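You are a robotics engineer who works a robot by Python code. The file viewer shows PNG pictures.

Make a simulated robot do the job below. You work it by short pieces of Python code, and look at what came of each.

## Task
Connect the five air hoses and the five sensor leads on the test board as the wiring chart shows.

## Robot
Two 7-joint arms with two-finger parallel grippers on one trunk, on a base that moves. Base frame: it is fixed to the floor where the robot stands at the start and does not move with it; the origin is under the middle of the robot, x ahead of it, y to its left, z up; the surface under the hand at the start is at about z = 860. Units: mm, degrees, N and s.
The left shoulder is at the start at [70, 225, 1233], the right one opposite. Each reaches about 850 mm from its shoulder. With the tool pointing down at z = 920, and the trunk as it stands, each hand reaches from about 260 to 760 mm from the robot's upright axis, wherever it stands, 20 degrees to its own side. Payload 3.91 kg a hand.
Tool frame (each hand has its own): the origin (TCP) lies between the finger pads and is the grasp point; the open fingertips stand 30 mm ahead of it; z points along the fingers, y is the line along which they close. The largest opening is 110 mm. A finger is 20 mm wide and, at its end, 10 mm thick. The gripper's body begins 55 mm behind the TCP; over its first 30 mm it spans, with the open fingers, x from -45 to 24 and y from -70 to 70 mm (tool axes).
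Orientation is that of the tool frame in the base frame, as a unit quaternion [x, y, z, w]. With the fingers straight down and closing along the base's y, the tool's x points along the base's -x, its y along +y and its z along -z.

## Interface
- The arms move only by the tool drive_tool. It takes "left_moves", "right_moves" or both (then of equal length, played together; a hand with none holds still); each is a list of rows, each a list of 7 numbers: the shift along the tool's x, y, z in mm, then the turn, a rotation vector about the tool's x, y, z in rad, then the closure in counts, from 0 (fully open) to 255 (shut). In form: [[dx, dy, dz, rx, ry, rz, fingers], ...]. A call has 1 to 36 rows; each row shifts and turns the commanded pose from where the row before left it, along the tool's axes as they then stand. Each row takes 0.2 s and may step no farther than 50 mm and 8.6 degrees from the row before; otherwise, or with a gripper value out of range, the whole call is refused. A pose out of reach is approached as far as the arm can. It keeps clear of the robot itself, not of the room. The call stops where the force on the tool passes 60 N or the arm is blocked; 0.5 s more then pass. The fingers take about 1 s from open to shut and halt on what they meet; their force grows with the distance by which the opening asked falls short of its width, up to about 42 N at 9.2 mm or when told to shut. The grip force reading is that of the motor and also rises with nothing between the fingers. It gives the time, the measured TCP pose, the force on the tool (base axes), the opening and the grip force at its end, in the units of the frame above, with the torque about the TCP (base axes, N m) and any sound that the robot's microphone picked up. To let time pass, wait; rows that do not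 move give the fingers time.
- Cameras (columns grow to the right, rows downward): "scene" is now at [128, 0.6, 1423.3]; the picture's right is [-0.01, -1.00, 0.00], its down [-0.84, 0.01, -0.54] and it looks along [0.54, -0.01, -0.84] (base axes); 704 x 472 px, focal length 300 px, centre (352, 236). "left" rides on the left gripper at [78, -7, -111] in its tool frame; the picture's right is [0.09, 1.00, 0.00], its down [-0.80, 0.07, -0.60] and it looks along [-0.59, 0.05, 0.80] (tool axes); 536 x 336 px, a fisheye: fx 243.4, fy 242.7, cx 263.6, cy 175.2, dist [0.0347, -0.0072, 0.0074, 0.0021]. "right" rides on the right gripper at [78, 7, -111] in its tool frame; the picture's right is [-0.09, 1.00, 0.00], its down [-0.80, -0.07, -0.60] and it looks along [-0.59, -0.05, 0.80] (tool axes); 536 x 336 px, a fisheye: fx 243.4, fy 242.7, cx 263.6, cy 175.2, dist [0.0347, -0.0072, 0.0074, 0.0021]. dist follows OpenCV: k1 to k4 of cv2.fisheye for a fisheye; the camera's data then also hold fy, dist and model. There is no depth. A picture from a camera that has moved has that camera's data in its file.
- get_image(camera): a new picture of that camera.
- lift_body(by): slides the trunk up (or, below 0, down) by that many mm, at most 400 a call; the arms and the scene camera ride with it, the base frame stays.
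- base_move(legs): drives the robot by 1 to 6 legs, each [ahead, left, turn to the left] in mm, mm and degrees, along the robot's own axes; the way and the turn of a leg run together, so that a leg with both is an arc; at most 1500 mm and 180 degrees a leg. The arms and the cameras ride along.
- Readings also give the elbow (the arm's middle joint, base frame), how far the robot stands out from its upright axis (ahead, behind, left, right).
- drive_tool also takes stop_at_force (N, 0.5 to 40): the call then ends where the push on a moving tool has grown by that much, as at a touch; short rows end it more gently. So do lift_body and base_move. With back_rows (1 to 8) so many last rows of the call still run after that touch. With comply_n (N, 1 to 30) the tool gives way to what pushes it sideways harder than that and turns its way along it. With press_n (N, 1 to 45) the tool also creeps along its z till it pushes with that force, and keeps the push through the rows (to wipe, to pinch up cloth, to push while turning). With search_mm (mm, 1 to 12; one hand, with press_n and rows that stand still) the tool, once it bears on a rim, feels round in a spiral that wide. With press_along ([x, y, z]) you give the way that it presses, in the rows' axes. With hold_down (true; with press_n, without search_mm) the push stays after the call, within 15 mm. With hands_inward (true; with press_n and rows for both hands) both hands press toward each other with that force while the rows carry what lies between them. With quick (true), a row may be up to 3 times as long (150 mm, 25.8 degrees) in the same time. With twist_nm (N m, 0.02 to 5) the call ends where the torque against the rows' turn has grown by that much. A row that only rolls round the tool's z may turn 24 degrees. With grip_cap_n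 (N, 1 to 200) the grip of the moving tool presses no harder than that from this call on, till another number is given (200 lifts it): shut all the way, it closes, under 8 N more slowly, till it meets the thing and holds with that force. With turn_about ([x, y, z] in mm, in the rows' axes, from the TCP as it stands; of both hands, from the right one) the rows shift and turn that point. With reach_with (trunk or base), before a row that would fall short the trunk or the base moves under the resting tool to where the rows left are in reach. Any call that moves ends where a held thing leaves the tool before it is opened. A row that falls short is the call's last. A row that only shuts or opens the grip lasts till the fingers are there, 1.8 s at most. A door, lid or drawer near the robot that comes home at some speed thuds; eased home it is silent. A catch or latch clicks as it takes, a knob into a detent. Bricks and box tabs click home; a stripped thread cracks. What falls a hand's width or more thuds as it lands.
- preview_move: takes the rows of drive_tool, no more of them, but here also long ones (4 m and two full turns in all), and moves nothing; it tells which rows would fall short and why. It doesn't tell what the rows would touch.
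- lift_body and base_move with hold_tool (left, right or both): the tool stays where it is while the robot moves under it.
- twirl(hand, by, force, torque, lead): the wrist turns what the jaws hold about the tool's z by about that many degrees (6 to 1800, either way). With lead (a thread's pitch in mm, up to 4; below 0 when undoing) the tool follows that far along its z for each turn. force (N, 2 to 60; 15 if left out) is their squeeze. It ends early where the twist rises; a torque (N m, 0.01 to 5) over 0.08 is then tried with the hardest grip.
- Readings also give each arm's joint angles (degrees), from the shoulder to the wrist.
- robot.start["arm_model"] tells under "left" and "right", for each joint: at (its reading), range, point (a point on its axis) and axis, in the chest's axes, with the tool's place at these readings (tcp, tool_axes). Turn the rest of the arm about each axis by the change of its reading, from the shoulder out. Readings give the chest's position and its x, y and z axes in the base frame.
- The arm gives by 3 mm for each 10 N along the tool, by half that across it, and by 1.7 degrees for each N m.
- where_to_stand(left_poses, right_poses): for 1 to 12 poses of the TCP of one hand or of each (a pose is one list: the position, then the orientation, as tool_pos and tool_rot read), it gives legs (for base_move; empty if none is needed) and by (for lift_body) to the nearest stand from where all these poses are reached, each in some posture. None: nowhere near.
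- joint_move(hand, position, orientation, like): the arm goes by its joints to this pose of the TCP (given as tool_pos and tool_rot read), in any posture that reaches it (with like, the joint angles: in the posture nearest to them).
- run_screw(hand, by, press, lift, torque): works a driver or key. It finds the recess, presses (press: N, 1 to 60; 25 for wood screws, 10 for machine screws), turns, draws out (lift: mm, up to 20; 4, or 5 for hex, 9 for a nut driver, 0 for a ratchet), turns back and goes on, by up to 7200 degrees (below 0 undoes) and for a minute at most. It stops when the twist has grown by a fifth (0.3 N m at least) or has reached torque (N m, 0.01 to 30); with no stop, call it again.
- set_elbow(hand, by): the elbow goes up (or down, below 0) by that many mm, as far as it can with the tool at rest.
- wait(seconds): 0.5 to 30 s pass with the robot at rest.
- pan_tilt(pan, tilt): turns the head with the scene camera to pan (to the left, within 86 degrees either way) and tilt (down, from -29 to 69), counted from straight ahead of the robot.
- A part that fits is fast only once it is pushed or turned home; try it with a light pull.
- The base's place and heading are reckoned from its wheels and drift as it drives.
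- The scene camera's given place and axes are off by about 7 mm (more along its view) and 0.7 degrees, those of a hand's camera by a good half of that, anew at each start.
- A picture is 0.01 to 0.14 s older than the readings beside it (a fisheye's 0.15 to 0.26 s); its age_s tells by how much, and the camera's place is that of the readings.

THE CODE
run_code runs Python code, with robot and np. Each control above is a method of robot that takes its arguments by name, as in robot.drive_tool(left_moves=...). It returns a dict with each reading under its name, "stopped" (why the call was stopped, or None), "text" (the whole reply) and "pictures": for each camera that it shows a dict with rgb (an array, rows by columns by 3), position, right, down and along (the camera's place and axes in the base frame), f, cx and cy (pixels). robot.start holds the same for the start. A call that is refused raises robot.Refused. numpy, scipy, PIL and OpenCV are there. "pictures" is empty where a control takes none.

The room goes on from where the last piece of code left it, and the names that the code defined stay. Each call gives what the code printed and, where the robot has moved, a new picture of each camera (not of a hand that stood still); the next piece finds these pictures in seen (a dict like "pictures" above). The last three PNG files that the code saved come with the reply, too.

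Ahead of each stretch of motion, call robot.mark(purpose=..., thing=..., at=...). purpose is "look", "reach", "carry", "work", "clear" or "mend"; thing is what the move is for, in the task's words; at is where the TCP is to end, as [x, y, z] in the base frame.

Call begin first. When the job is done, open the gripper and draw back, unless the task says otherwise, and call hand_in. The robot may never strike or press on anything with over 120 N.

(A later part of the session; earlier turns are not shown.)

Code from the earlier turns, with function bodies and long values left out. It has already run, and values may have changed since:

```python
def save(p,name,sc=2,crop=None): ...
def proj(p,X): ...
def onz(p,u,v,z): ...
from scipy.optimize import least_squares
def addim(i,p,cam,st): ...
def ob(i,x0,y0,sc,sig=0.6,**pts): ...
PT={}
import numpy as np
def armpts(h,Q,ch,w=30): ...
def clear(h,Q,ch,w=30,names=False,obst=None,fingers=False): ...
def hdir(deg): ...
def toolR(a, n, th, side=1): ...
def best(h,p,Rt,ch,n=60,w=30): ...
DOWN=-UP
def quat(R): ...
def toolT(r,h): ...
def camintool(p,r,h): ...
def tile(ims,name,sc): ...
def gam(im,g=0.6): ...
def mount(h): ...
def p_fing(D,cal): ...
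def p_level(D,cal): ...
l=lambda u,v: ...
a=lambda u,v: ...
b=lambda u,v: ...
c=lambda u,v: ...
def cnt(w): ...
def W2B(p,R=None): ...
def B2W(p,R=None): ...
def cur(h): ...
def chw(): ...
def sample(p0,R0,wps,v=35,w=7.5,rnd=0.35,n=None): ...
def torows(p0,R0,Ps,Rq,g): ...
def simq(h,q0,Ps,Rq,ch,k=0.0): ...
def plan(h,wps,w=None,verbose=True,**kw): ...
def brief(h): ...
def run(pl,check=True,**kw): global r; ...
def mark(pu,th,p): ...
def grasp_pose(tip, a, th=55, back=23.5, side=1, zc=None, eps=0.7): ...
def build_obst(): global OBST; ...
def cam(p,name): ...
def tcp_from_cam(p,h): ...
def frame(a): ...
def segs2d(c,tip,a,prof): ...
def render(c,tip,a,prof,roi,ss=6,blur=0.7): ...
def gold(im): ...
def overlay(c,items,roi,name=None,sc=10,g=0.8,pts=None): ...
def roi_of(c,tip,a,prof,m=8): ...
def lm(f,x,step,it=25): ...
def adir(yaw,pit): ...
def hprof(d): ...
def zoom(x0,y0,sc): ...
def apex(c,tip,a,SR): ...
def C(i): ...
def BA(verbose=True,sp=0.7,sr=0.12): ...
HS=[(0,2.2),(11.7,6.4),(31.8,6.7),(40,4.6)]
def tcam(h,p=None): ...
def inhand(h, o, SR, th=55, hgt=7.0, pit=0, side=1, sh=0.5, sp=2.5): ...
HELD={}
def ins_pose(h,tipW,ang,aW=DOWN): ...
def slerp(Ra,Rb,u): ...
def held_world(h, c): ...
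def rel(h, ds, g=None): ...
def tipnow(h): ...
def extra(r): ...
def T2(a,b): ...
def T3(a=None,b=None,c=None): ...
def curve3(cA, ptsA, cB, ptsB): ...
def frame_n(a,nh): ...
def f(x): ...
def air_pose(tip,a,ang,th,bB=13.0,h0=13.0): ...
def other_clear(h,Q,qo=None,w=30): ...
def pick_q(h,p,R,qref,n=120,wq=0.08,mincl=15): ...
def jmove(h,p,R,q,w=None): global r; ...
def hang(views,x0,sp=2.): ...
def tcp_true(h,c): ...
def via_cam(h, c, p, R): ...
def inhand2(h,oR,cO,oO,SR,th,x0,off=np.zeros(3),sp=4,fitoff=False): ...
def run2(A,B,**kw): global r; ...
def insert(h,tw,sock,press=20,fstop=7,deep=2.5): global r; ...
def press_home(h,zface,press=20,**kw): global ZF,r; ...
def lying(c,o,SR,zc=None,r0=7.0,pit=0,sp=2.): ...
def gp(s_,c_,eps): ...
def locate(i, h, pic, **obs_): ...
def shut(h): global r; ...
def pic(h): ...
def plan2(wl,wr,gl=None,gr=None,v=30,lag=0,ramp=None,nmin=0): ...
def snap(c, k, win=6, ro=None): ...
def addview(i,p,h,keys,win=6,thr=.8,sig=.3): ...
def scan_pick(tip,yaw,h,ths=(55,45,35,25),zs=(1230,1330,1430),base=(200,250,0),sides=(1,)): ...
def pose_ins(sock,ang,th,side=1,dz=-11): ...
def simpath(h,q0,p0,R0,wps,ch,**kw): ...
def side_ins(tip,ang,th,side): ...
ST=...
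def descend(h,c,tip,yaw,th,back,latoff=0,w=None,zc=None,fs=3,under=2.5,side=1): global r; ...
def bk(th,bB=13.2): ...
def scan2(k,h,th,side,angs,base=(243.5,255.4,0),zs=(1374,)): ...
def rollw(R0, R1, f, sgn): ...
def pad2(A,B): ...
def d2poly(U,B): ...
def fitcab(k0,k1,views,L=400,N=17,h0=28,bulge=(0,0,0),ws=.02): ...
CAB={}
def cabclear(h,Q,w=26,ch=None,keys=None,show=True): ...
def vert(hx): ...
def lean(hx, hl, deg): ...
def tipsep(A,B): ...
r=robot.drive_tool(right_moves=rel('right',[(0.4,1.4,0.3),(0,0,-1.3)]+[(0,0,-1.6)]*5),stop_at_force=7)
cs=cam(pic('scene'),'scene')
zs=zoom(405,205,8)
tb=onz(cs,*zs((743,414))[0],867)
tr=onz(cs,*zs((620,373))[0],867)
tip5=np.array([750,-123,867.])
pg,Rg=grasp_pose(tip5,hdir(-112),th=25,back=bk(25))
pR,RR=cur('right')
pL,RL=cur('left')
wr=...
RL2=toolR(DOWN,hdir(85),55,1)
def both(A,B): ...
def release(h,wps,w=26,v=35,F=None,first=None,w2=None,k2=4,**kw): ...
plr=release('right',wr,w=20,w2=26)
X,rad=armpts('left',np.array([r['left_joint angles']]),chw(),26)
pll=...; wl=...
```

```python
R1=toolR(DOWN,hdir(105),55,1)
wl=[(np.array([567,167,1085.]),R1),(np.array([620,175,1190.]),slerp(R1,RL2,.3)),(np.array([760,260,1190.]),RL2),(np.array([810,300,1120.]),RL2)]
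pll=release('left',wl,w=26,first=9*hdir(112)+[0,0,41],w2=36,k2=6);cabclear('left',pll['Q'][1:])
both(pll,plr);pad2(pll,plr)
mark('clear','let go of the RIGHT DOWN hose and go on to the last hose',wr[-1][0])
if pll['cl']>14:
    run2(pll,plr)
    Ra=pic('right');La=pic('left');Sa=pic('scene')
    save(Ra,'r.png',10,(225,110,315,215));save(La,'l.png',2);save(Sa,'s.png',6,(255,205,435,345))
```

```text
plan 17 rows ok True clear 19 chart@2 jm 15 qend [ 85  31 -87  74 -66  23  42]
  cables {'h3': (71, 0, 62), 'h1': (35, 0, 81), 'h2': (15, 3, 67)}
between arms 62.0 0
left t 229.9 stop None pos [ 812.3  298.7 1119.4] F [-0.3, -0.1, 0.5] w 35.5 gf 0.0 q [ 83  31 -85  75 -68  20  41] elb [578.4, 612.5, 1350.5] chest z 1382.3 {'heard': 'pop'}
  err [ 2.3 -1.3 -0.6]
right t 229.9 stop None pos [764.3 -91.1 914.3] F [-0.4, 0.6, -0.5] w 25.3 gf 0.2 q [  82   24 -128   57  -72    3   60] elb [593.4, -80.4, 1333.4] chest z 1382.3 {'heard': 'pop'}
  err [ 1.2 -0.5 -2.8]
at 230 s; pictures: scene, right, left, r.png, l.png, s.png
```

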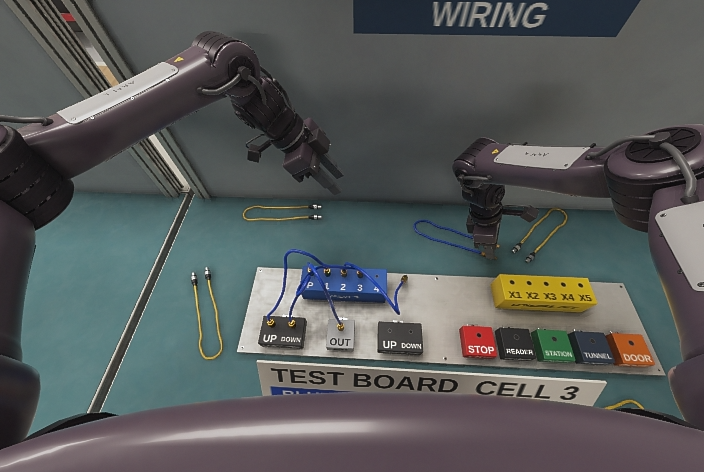

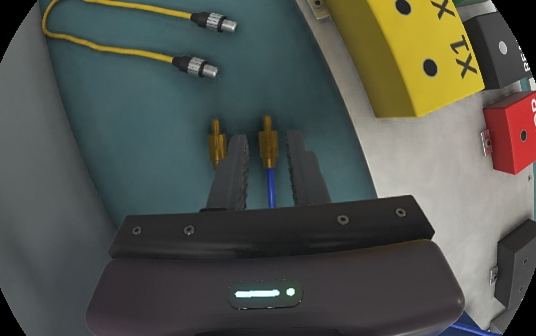

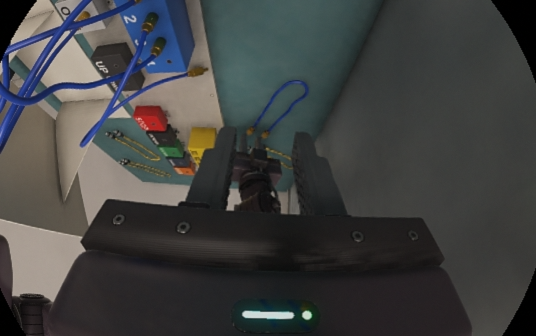

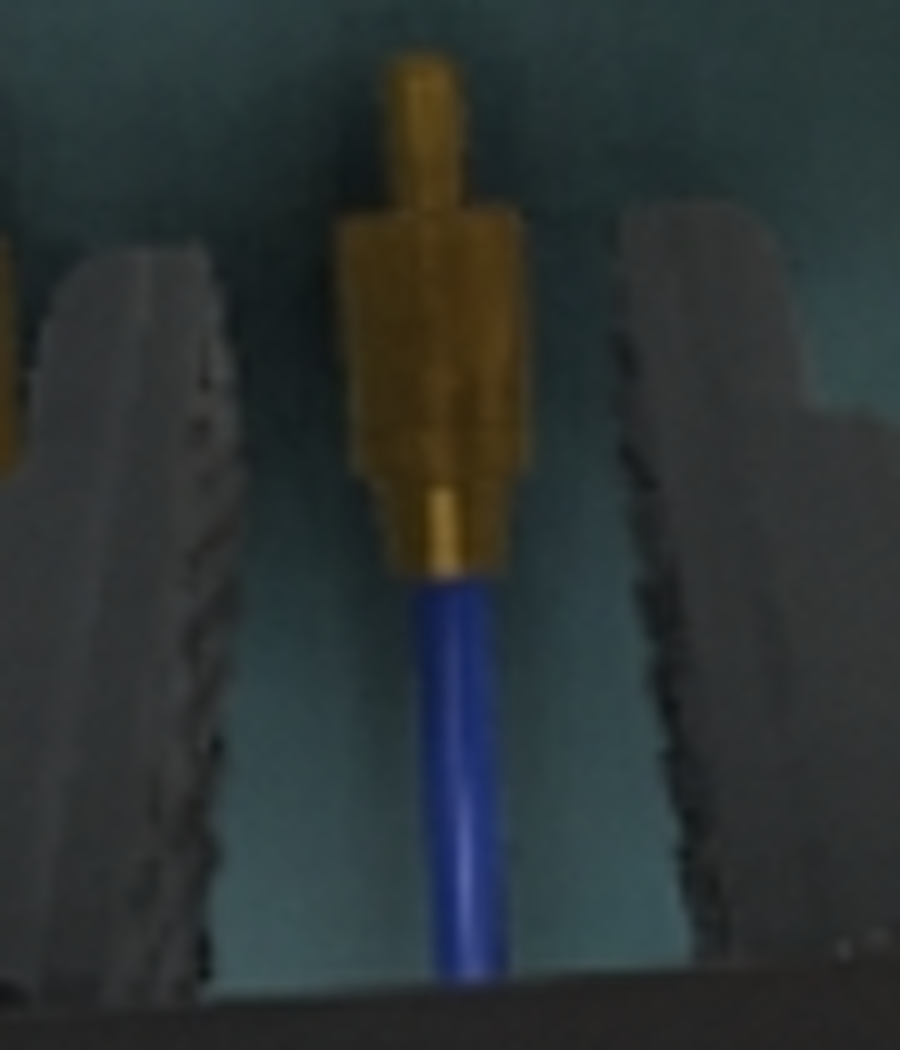

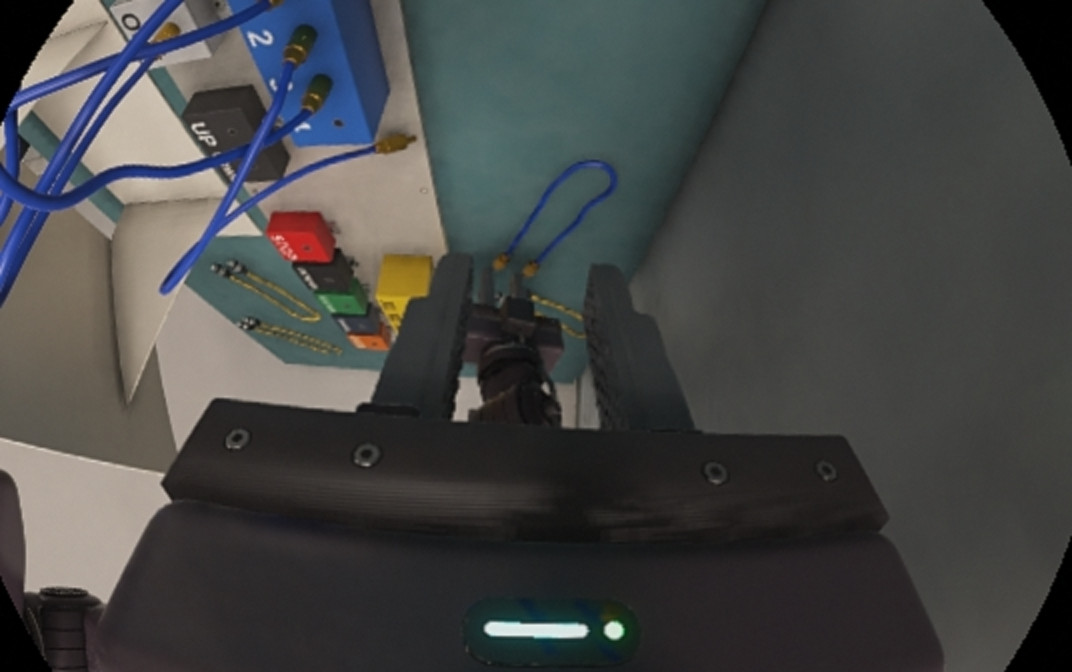

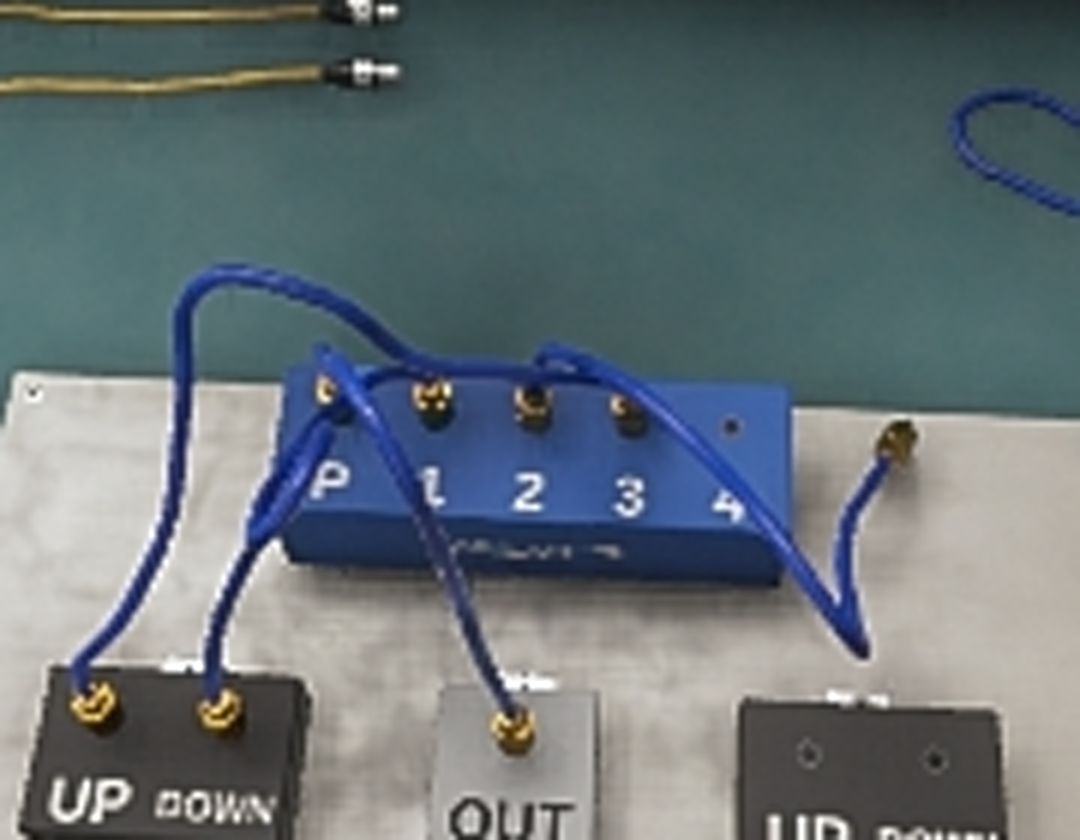

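```python
save(La,'l.png',6,(0,0,215,165));save(Sa,'s.png',8,(275,235,425,340))
scan2('V4','left',55,1,(20,25,30,35,40))
scan2('V4','left',45,1,(20,25,30,35,40))
scan2('BU','right',25,-1,(250,270,290))
scan2('BU','right',32,1,(250,270,290))
scan2('BU','left',55,1,(100,112))
```

```text
V4 left th 55 side 1 h 20  [61self/11 [80, -12, -124, 39, -72, 51, -18]]
V4 left th 55 side 1 h 25  [67man/12 [79, -7, -117, 45, -71, 45, -12]]
V4 left th 55 side 1 h 30  [66man/14 [79, -2, -112, 50, -69, 40, -6]]
V4 left th 55 side 1 h 35  [66man/16 [78, 3, -109, 55, -67, 36, 0]]
V4 left th 55 side 1 h 40  [66man/18 [77, 7, -106, 60, -65, 32, 6]]
V4 left th 45 side 1 h 20  [40self/2 [55, -17, 35, 4, -67, -110, -79]]
V4 left th 45 side 1 h 25  [58self/9 [79, -13, -137, 35, -60, 72, -9]]
V4 left th 45 side 1 h 30  [56man/12 [77, -11, -126, 32, -71, 64, -15]]
V4 left th 45 side 1 h 35  [55man/12 [76, -4, -115, 40, -71, 53, -10]]
V4 left th 45 side 1 h 40  [55man/15 [74, 3, -108, 48, -68, 46, -3]]
BU right th 25 side -1 h 250  [18B/24 [26, 68, -92, 111, 7, 16, -147]]
BU right th 25 side -1 h 270  [24B/18 [64, 59, -128, 103, 6, 30, -143]]
BU right th 25 side -1 h 290  [24B/19 [69, 50, -126, 94, -13, 45, -152]]
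BU right th 32 side 1 h 250  [-7sens/28 [20, 69, -82, 116, -2, 7, 32]]
BU right th 32 side 1 h 270  [-8sens/26 [-6, 48, -26, 104, -58, 9, 8]]
BU right th 32 side 1 h 290  [21board/38 [45, 55, -86, 96, -46, 30, 12]]
BU left th 55 side 1 h 100  [44man/33 [21, 31, -64, 110, -47, -38, 41]]
BU left th 55 side 1 h 112  [30chart/29 [28, 35, -77, 114, -32, -43, 52]]
at 230 s; pictures: l.png, s.png
```

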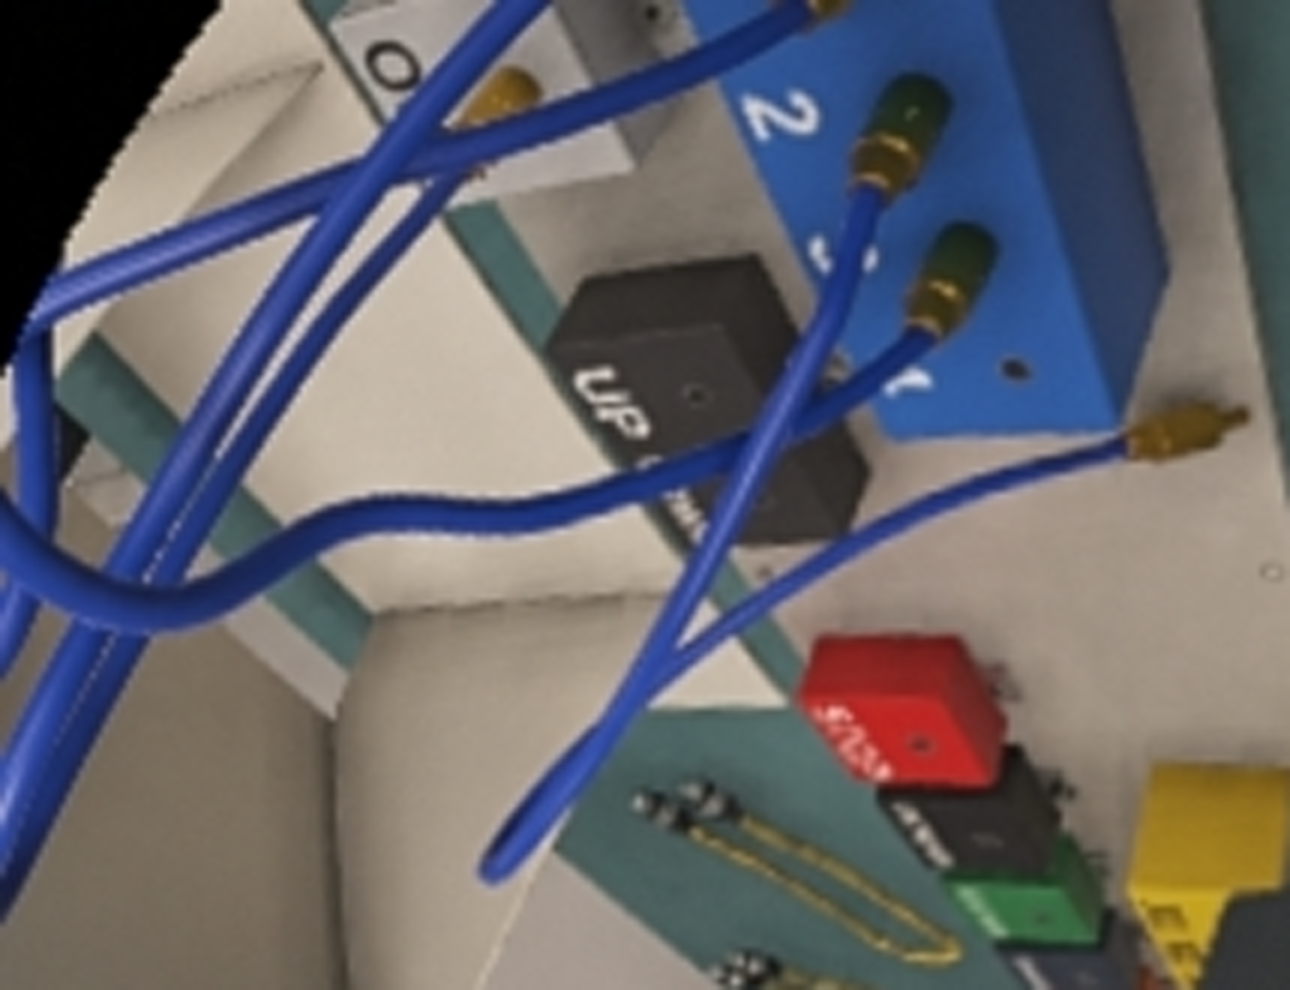

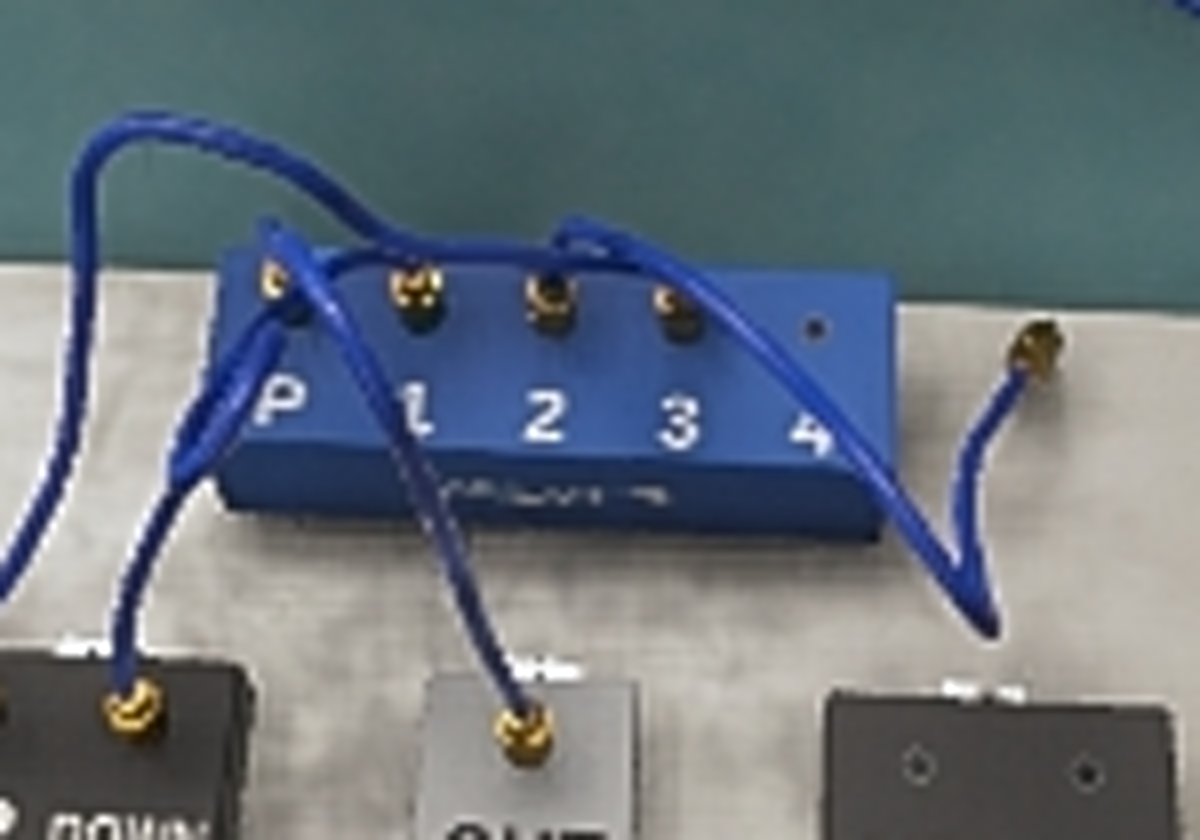

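```python
zl=zoom(0,0,6);zs=zoom(275,235,8)
addim('l36',La,'left',ST);addim('s36',Sa,'scene',ST)
ob('l36',0,0,6,sig=.4,V4=(1015,369),BU=(695,393),STOP=(920,743));addview('s36',Sa,'scene',['V4','BU','BD','STOP','READER','STATION','TUNNEL','DOOR','X1','X2','X3','X4','X5'],win=3)
BA(False,sp=1.5,sr=.25)
cl_=C('l36');cs=C('s36')
def fitplug(views,tip0,a0):
    def f(x):
        a=x[3:]/np.linalg.norm(x[3:]);e=np.concatenate([(proj(c,x[:3]-np.array(s)[:,None]*a)-o).ravel()/sg for c,o,s,sg in views]);return np.r_[e,(np.linalg.norm(x[3:])-1)*10]
    q=least_squares(f,[*tip0,*a0]);print(q.fun.round(1));return q.x[:3],q.x[3:]/np.linalg.norm(q.x[3:])
tq,aq=fitplug([(cl_,zl((1248,412),(1130,445)),[0,40],.5),(cs,zs((1050,330),(1026,366)),[4,40],.7)],(700,120,875),(.7,0,-.7));print(tq,aq.round(2))
PT['loose']=tq-40*aq-[0,0,28]
CAB['h4']=fitcab('V2','loose',[(cl_,zl((872,195),(835,310),(760,450),(690,610),(620,720),(520,820),(490,875),(560,800),(690,655),(830,555),(980,482),(1130,445))),(cs,zs((550,285),(572,228),(650,265),(780,375),(900,515),(990,630),(965,540),(975,440),(1024,368)))],bulge=(-90,-20,-20));PT.pop('loose')
old=CAB['h3'];pa=proj(cl_,old[[0,2,4,6]])
CAB['h3']=fitcab('AU','V3',[(cl_,np.vstack([pa,zl((0,520),(70,585),(160,610),(260,570),(370,515),(500,515),(640,485),(780,435),(925,338))])),(cs,np.vstack([proj(cs,old[[0,2]]),zs((0,590),(70,440),(82,190),(150,125),(270,160),(400,245),(520,255),(630,262),(675,290))]))],bulge=(30,30,-20))
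```

```text
s36 V4 [0.5, -0.2] q16.6; BU [0.6, 0.0] q2.7; BD [0.5, 0.0] q6.2; STOP [0.7, 0.0] q39.2; READER [0.8, -0.2] q1.9; STATION [1.0, 0.1] q13.4; TUNNEL [1.1, 0.3] q2.1; DOOR [0.8, 0.1] q34.5; X1 [0.6, 0.1] q55.7; X2 [0.6, 0.1] q63.3; X3 [0.8, 0.1] q49.4; X4 [0.7, 0.1] q53.7; X5 [0.7, 0.0] q55.6
[ 0.3 -0.   0.1  0.4  0.1  0.4 -0.7  0.4 -0. ]
[699.5 121.3 871.9] [ 0.6 -0.4 -0.7]
V2 loose cost 14.9 L 403 [[676, 277, 960], [663, 258, 1001], [631, 228, 1027], [593, 212, 1056], [560, 183, 1044], [572, 171, 1003], [605, 167, 965], [640, 157, 929], [674, 137, 899]]
AU V3 cost 22.3 L 411 [[571, 436, 930], [582, 418, 975], [615, 395, 1008], [655, 391, 1041], [654, 366, 1086], [639, 325, 1079], [643, 289, 1042], [658, 257, 1005], [674, 239, 960]]
at 230 s; pictures: none, as the robot has not moved
```

```python
addview('r36',Ra,'right',['X1','X2','STOP','READER'],win=6);BA(False,sp=1.5,sr=.25)
cr=C('r36');o=zoom(225,110,10)((424,53),(428,210),(443,478),(448,578))
tip,yaw,pit=lying(cr,o,HS)
for th in(30,33):
    pg,Rg=grasp_pose(tip,hdir(yaw),th=th,back=bk(th));pl=plan('right',[(pg+[0,0,12],Rg),(pg,Rg)],v=8);print(pl['Q'][-1].round())
    for an in(285,295,305):
        p,R=pose_ins(PT['BU'],an,th,1);b_=best('right',p,R,chw(),60);print(th,an,b_[0].round(),b_[1:]);cabclear('right',[b_[0]],20)
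for an in(28,35):
    p,R=pose_ins(PT['V4'],an,55,1);b_=best('left',p,R,chw(),60);print(an,b_[0].round(),b_[1:]);cabclear('left',[b_[0]],20)
```

```text
r36 X1 [-3.2, -2.3] q124.5; X2 [-4.2, -2.8] q3.2; STOP [-0.4, -1.6] q25.9; READER [-1.1, -2.1] q35.7
lying [ 750.9 -122.3  867.1 -114.3    0.5] res [-0.4 -0.   0.5 -0.3 -0.  -0.1 -0.1  0.5 -0.2  0.3]
plan 5 rows ok True clear 51 ybox@4 jm 9 qend [  75   14 -131   41  -74    6   59]
[  75.   14. -131.   41.  -74.    6.   59.]
30 285 [  57.   56. -108.   99.  -24.   32.   23.] (np.float64(9.724514330516342), np.str_('sens'), np.float64(38.508042262977284))
  cables {'h3': (105, 0, 20), 'h1': (171, 0, 0), 'h2': (95, 0, 0), 'h4': (27, 0, 6)}
30 295 [ 52.  51. -95.  91. -44.  35.  10.] (np.float64(15.951882966398784), np.str_('board'), np.float64(39.835840426824795))
  cables {'h3': (90, 0, 20), 'h1': (164, 0, 20), 'h2': (92, 0, 0), 'h4': (17, 0, 6)}
30 305 [  67.   43. -114.   87.  -40.   44.   10.] (np.float64(15.951875672327333), np.str_('board'), np.float64(32.86709250662412))
  cables {'h3': (74, 0, 20), 'h1': (149, 0, 20), 'h2': (89, 0, 0), 'h4': (9, 0, 6)}
plan 5 rows ok True clear 54 ybox@4 jm 7 qend [  73   10 -133   35  -77    8   57]
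[  73.   10. -133.   35.  -77.    8.   57.]
33 285 [  59.   56. -109.  101.  -25.   29.   24.] (np.float64(13.618669442149375), np.str_('sens'), np.float64(38.08498860177245))
  cables {'h3': (102, 0, 20), 'h1': (171, 0, 0), 'h2': (95, 0, 0), 'h4': (25, 0, 6)}
33 295 [ 52.  51. -94.  93. -45.  31.  11.] (np.float64(24.582824838057263), np.str_('board'), np.float64(38.66319490549731))
  cables {'h3': (87, 0, 20), 'h1': (162, 0, 20), 'h2': (92, 0, 0), 'h4': (16, 0, 6)}
33 305 [ 56.  44. -97.  87. -55.  35.   3.] (np.float64(24.58281751759), np.str_('board'), np.float64(29.26390542736528))
  cables {'h3': (72, 0, 20), 'h1': (147, 0, 20), 'h2': (90, 0, 0), 'h4': (8, 0, 6)}
28 [  79.   -2. -115.   50.  -68.   41.   -8.] (np.float64(67.03299485089518), np.str_('man'), np.float64(15.519383245961137))
  cables {'h3': (9, 0, 20), 'h1': (41, 0, 50), 'h2': (58, 0, 50), 'h4': (22, 0, 35)}
35 [  78.    4. -111.   58.  -64.   36.    1.] (np.float64(66.71942505350603), np.str_('man'), np.float64(19.566691959843226))
  cables {'h3': (3, 0, 20), 'h1': (33, 0, 50), 'h2': (50, 0, 50), 'h4': (18, 0, 35)}
at 230 s; pictures: none, as the robot has not moved
```

```python
mark('reach','plug of the RIGHT UP hose',grasp_pose(tip,hdir(yaw),th=32,back=bk(32))[0])
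dz=descend('right',cr,tip,yaw,32,bk(32))
if dz<4: shut('right')
Ra=pic('right');save(Ra,'r.png',10,(230,90,310,190))
```

```text
corner z 859.5 [0.5, 0.1, 0.1] stopped in row 10  xy err [0.6 0.9] [  74.   12. -132.   38.  -76.    6.   58.]
shut 12.4 42.2 [-0.3, -0.4, 0.0]
at 234 s; pictures: scene, right, r.png
```

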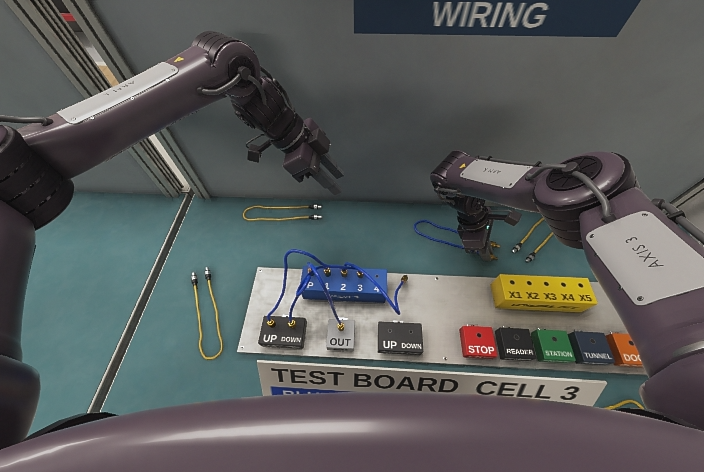

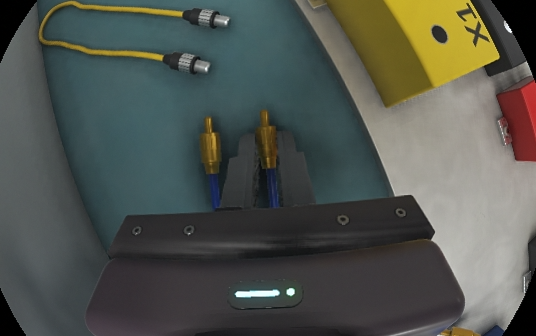

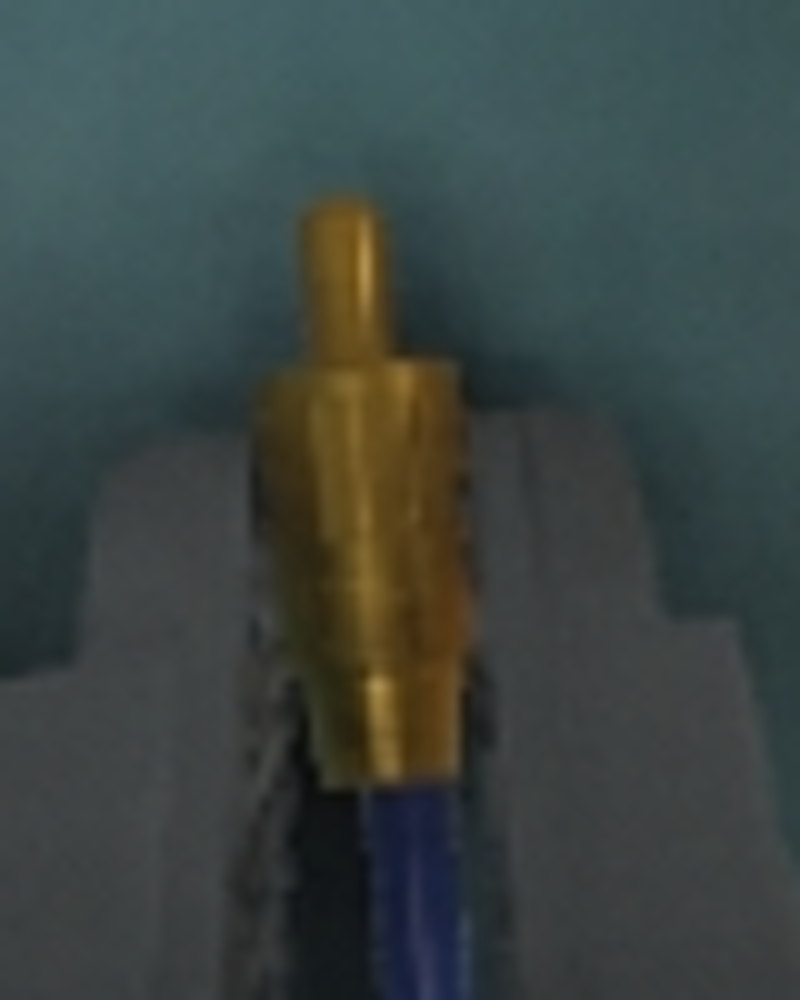

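```python
o=zoom(230,90,10)((340,195),(355,363),(384,672),(391,786))
HELD['right']=inhand('right',o,HS,32,7,0,1);print(HELD['right'])
p0,R0=cur('right');pf,Rf=ins_pose('right',(775,-25,1210),268)
wr=[(p0+[0,3,30],R0),(np.array([770,-85,1020.]),slerp(R0,Rf,.4)),(np.array([775,-65,1150.]),slerp(R0,Rf,.8)),(pf,Rf)]
RL2=toolR(DOWN,hdir(75),55,1)
wl=[(np.array([815,250,1060.]),RL2)]
A,B=plan2(wl,wr,v=26,ramp=4,lag=-8);cabclear('left',A['Q'],36);cabclear('right',B['Q'])
mark('carry','RIGHT UP hose, lifted so that its other plug hangs free',pf)
if run2(A,B):
    r=robot.wait(seconds=2)
    Ra=pic('right');La=pic('left');Sa=pic('scene')
    save(Sa,'s.png',2);save(La,'l.png',2)
```

```text
inhand [32.6  6.8 -0.1  1.4  0.2] res [ 0.  -0.1 -0.  -0.7 -0.5 -0.8  0.4  1.6 -0.4  0.6 -0.1  0.1]
(array([21.6,  0. , 41. ]), array([ 0.9, -0. ,  0.5]))
plan 11 rows ok True clear 55 wall@10 jm 16 qend [ 81  17 -92  58 -65  26  28]
plan 19 rows ok True clear 54 ybox@0 jm 6 qend [ 104   67 -104   78  -67   62   28]
between arms 177.0 0
  cables {'h3': (110, 13, 50), 'h1': (138, 18, 50), 'h2': (129, 18, 50), 'h4': (117, 18, 1)}
  cables {'h3': (226, 1, 34), 'h1': (288, 0, 81), 'h2': (281, 0, 79), 'h4': (147, 0, 34)}
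left t 238.8 stop None pos [ 814.2  251.9 1060. ] F [-0.4, -0.5, -0.5] w 35.5 gf 0.1 q [ 81  19 -91  60 -66  26  30] elb [601.5, 549.2, 1329.9] chest z 1374.4 {}
  err [-0.8  1.9  0. ]
right t 238.8 stop None pos [ 775.6  -46.3 1249.2] F [0.1, 0.1, -0.8] w 12.4 gf 41.4 q [ 105   66 -102   78  -69   62   28] elb [448.0, -243.2, 1401.5] chest z 1374.4 {}
  err [ 1.4  3.1 -0.2]
at 243 s; pictures: scene, right, left, s.png, l.png
```

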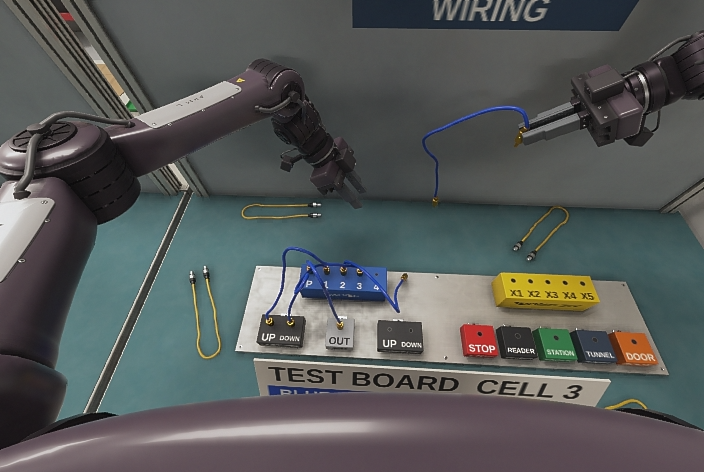

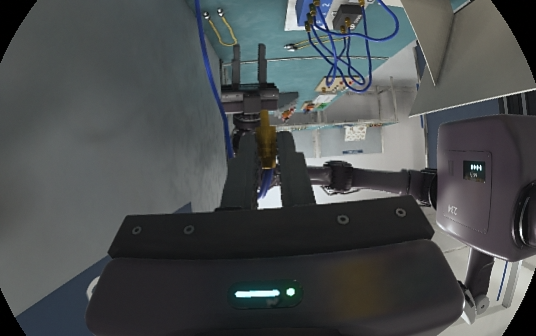

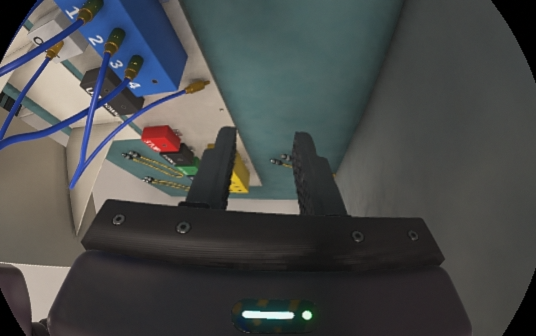

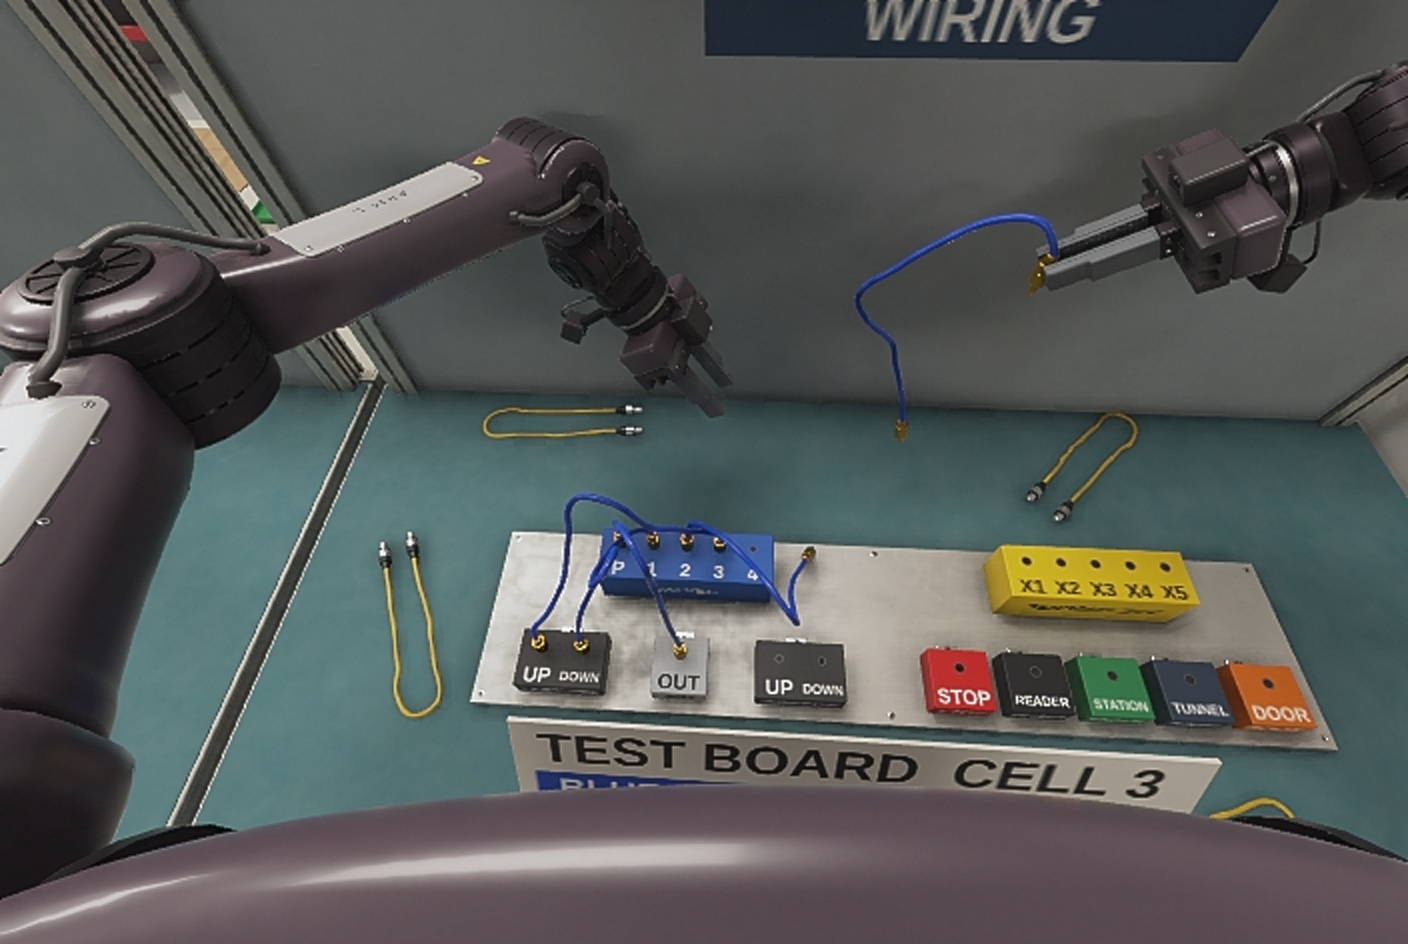

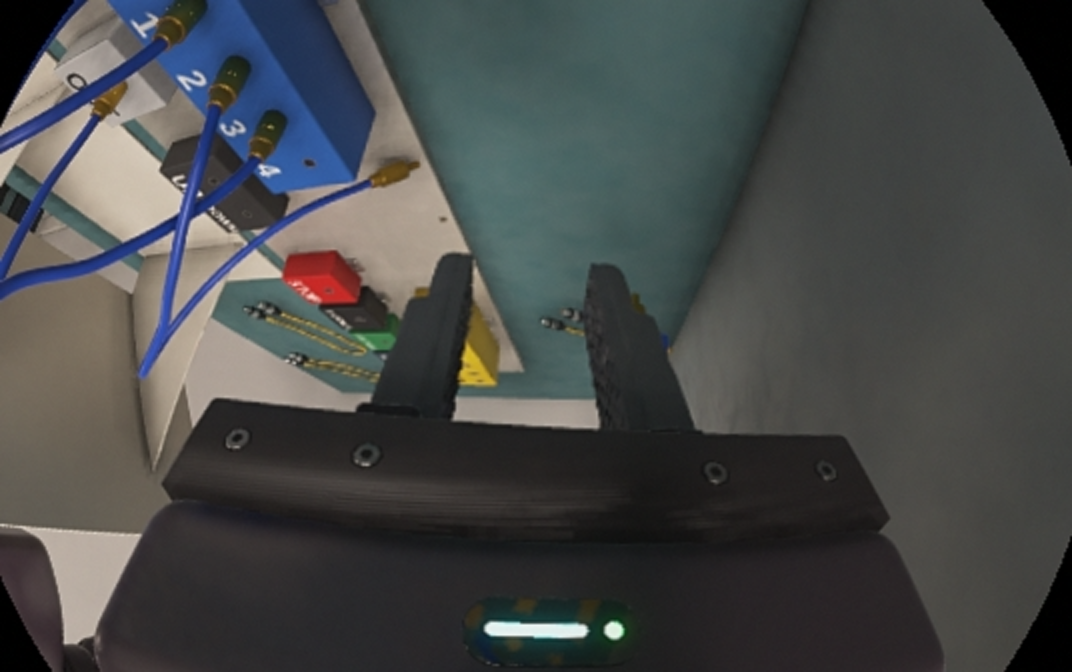

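```python
ims=[]
for k in range(3):
    Sa=pic('scene');ims.append(Sa['rgb'][150:240,410:480])
La=pic('left');tile(ims,'s.png',6);save(La,'l.png',2)
```

```text
at 247 s; pictures: s.png, l.png
```

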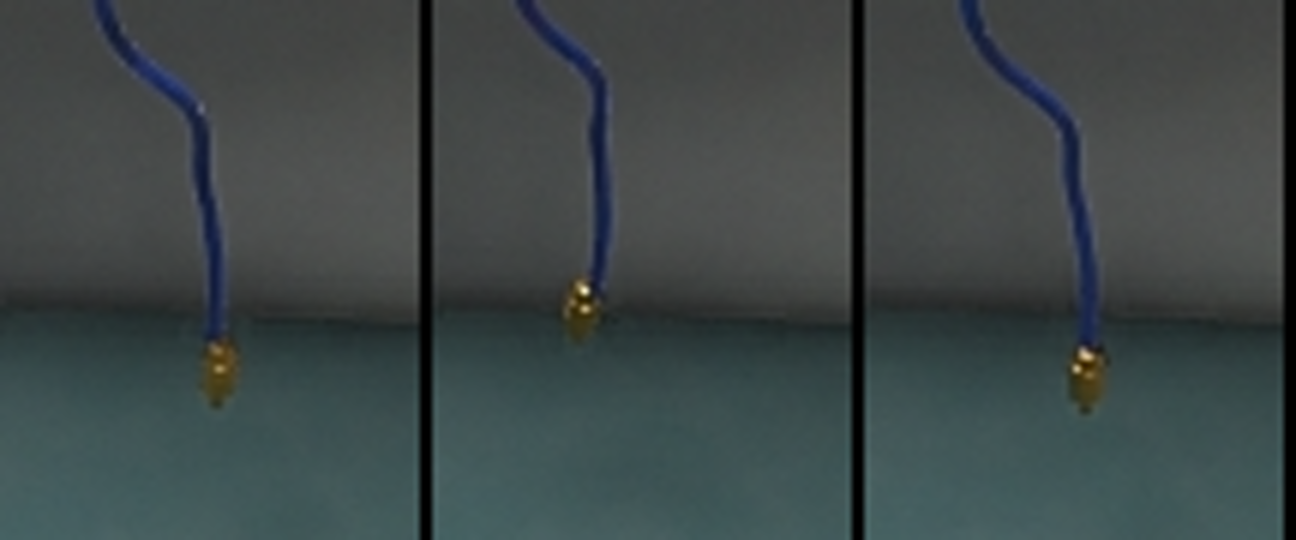

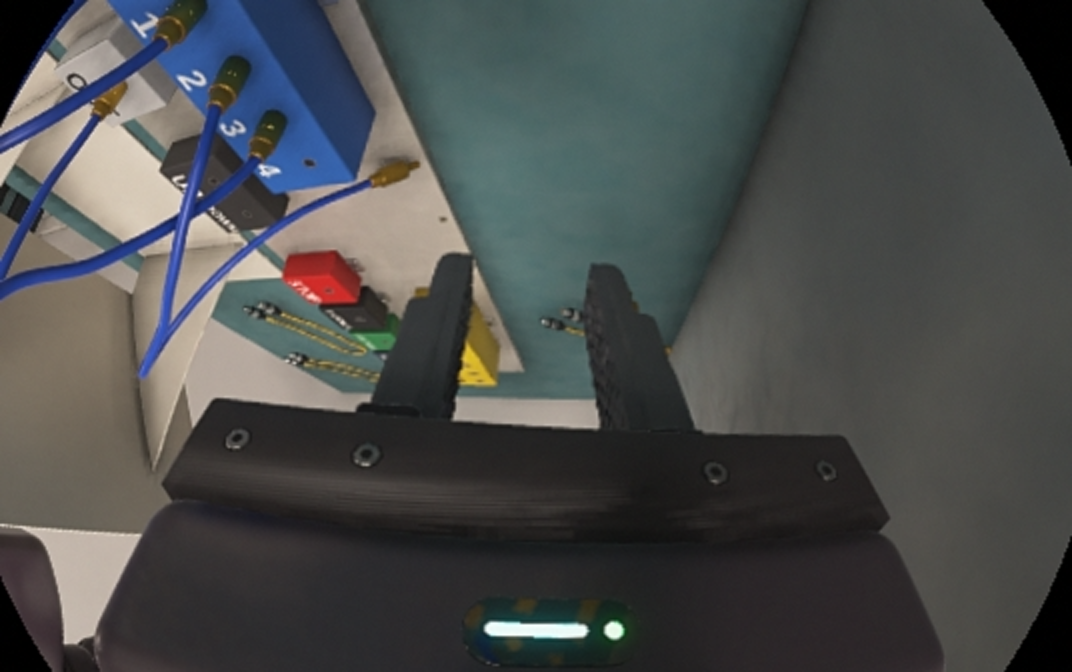

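```python
cs=cam(Sa,'scene');cl_=cam(La,'left');cr=cam(Ra,'right')
for z in(920,940,960,980):
    X=onz(cs,441,212.5,z);print(X,proj(cl_,X),proj(cl_,onz(cs,446.5,218.5,z)),proj(cr,X+[0,0,100]))
for X in((800,60,945),(770,90,945),(830,40,945)):
    p,R=air_pose(X,DOWN,75,55);b_=best('left',p,R,chw(),60);print(X,b_ and (b_[0].round(),b_[1:]))
```

```text
[854.5  19.1 920. ] [320.1 137.6] [308.1 141. ] [181.3 -38.4]
[839.6  26.4 940. ] [311.2 147. ] [299.4 150.2] [195.9 -25. ]
[824.7  33.6 960. ] [301.6 157.1] [290. 160.] [211.1 -10.6]
[809.8  40.9 980. ] [291.2 167.9] [279.9 170.5] [226.8   5. ]
(800, 60, 945) (array([  84.,  -16., -136.,   38.,  -15.,   46.,   75.]), (np.float64(56.878156213681976), np.str_('self'), np.float64(7.468956317963016)))
(770, 90, 945) (array([  76.,   -3., -102.,   48.,  -50.,   25.,   41.]), (np.float64(74.85798105132616), np.str_('self'), np.float64(19.857953314989096)))
(830, 40, 945) None
at 247 s; pictures: none, as the robot has not moved
```

```python
def hann(h,d,n,g=None):
    t=np.arange(n+1)/n;s=t-np.sin(2*np.pi*t)/(2*np.pi);return rel(h,np.diff(s)[:,None]*np.array(d,float),g)
tp=np.array([770,95,945.]);pg,Rg=air_pose(tp,DOWN,72,55)
pl=plan('left',[(pg+90*hdir(72)+[0,0,8],Rg)],n=11);cabclear('left',pl['Q'],36)
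mark('reach','second plug of the RIGHT UP hose',pg)
r=robot.drive_tool(left_moves=pl['rows'],right_moves=hann('right',(-78,73,15),len(pl['rows'])));brief('left');brief('right')
r=robot.wait(seconds=7)
ims=[]
for k in range(4):
    La=pic('left');ims.append(La['rgb'][110:215,225:305])
tile(ims,'l.png',4);Sa=pic('scene');save(Sa,'s.png',2)
```

```text
plan 11 rows ok True clear 57 wall@0 jm 19 qend [ 76   6 -96  47 -60  27  26]
  cables {'h3': (93, 10, 50), 'h1': (110, 10, 50), 'h2': (118, 6, 50), 'h4': (86, 10, 50)}
left t 250.1 stop None pos [800.9 191.7 995.6] F [-0.1, 0.3, 0.5] w 35.5 gf 0.0 q [ 76   6 -96  47 -61  27  26] elb [603.2, 485.8, 1295.8] chest z 1372.6 {}
right t 250.1 stop None pos [ 695.8   25.9 1264.7] F [0.6, -0.7, -0.5] w 12.4 gf 42.2 q [ 98  81 -90 109 -55  51  51] elb [379.8, -267.1, 1381.4] chest z 1372.6 {}
at 257 s; pictures: scene, right, left, l.png, s.png
```

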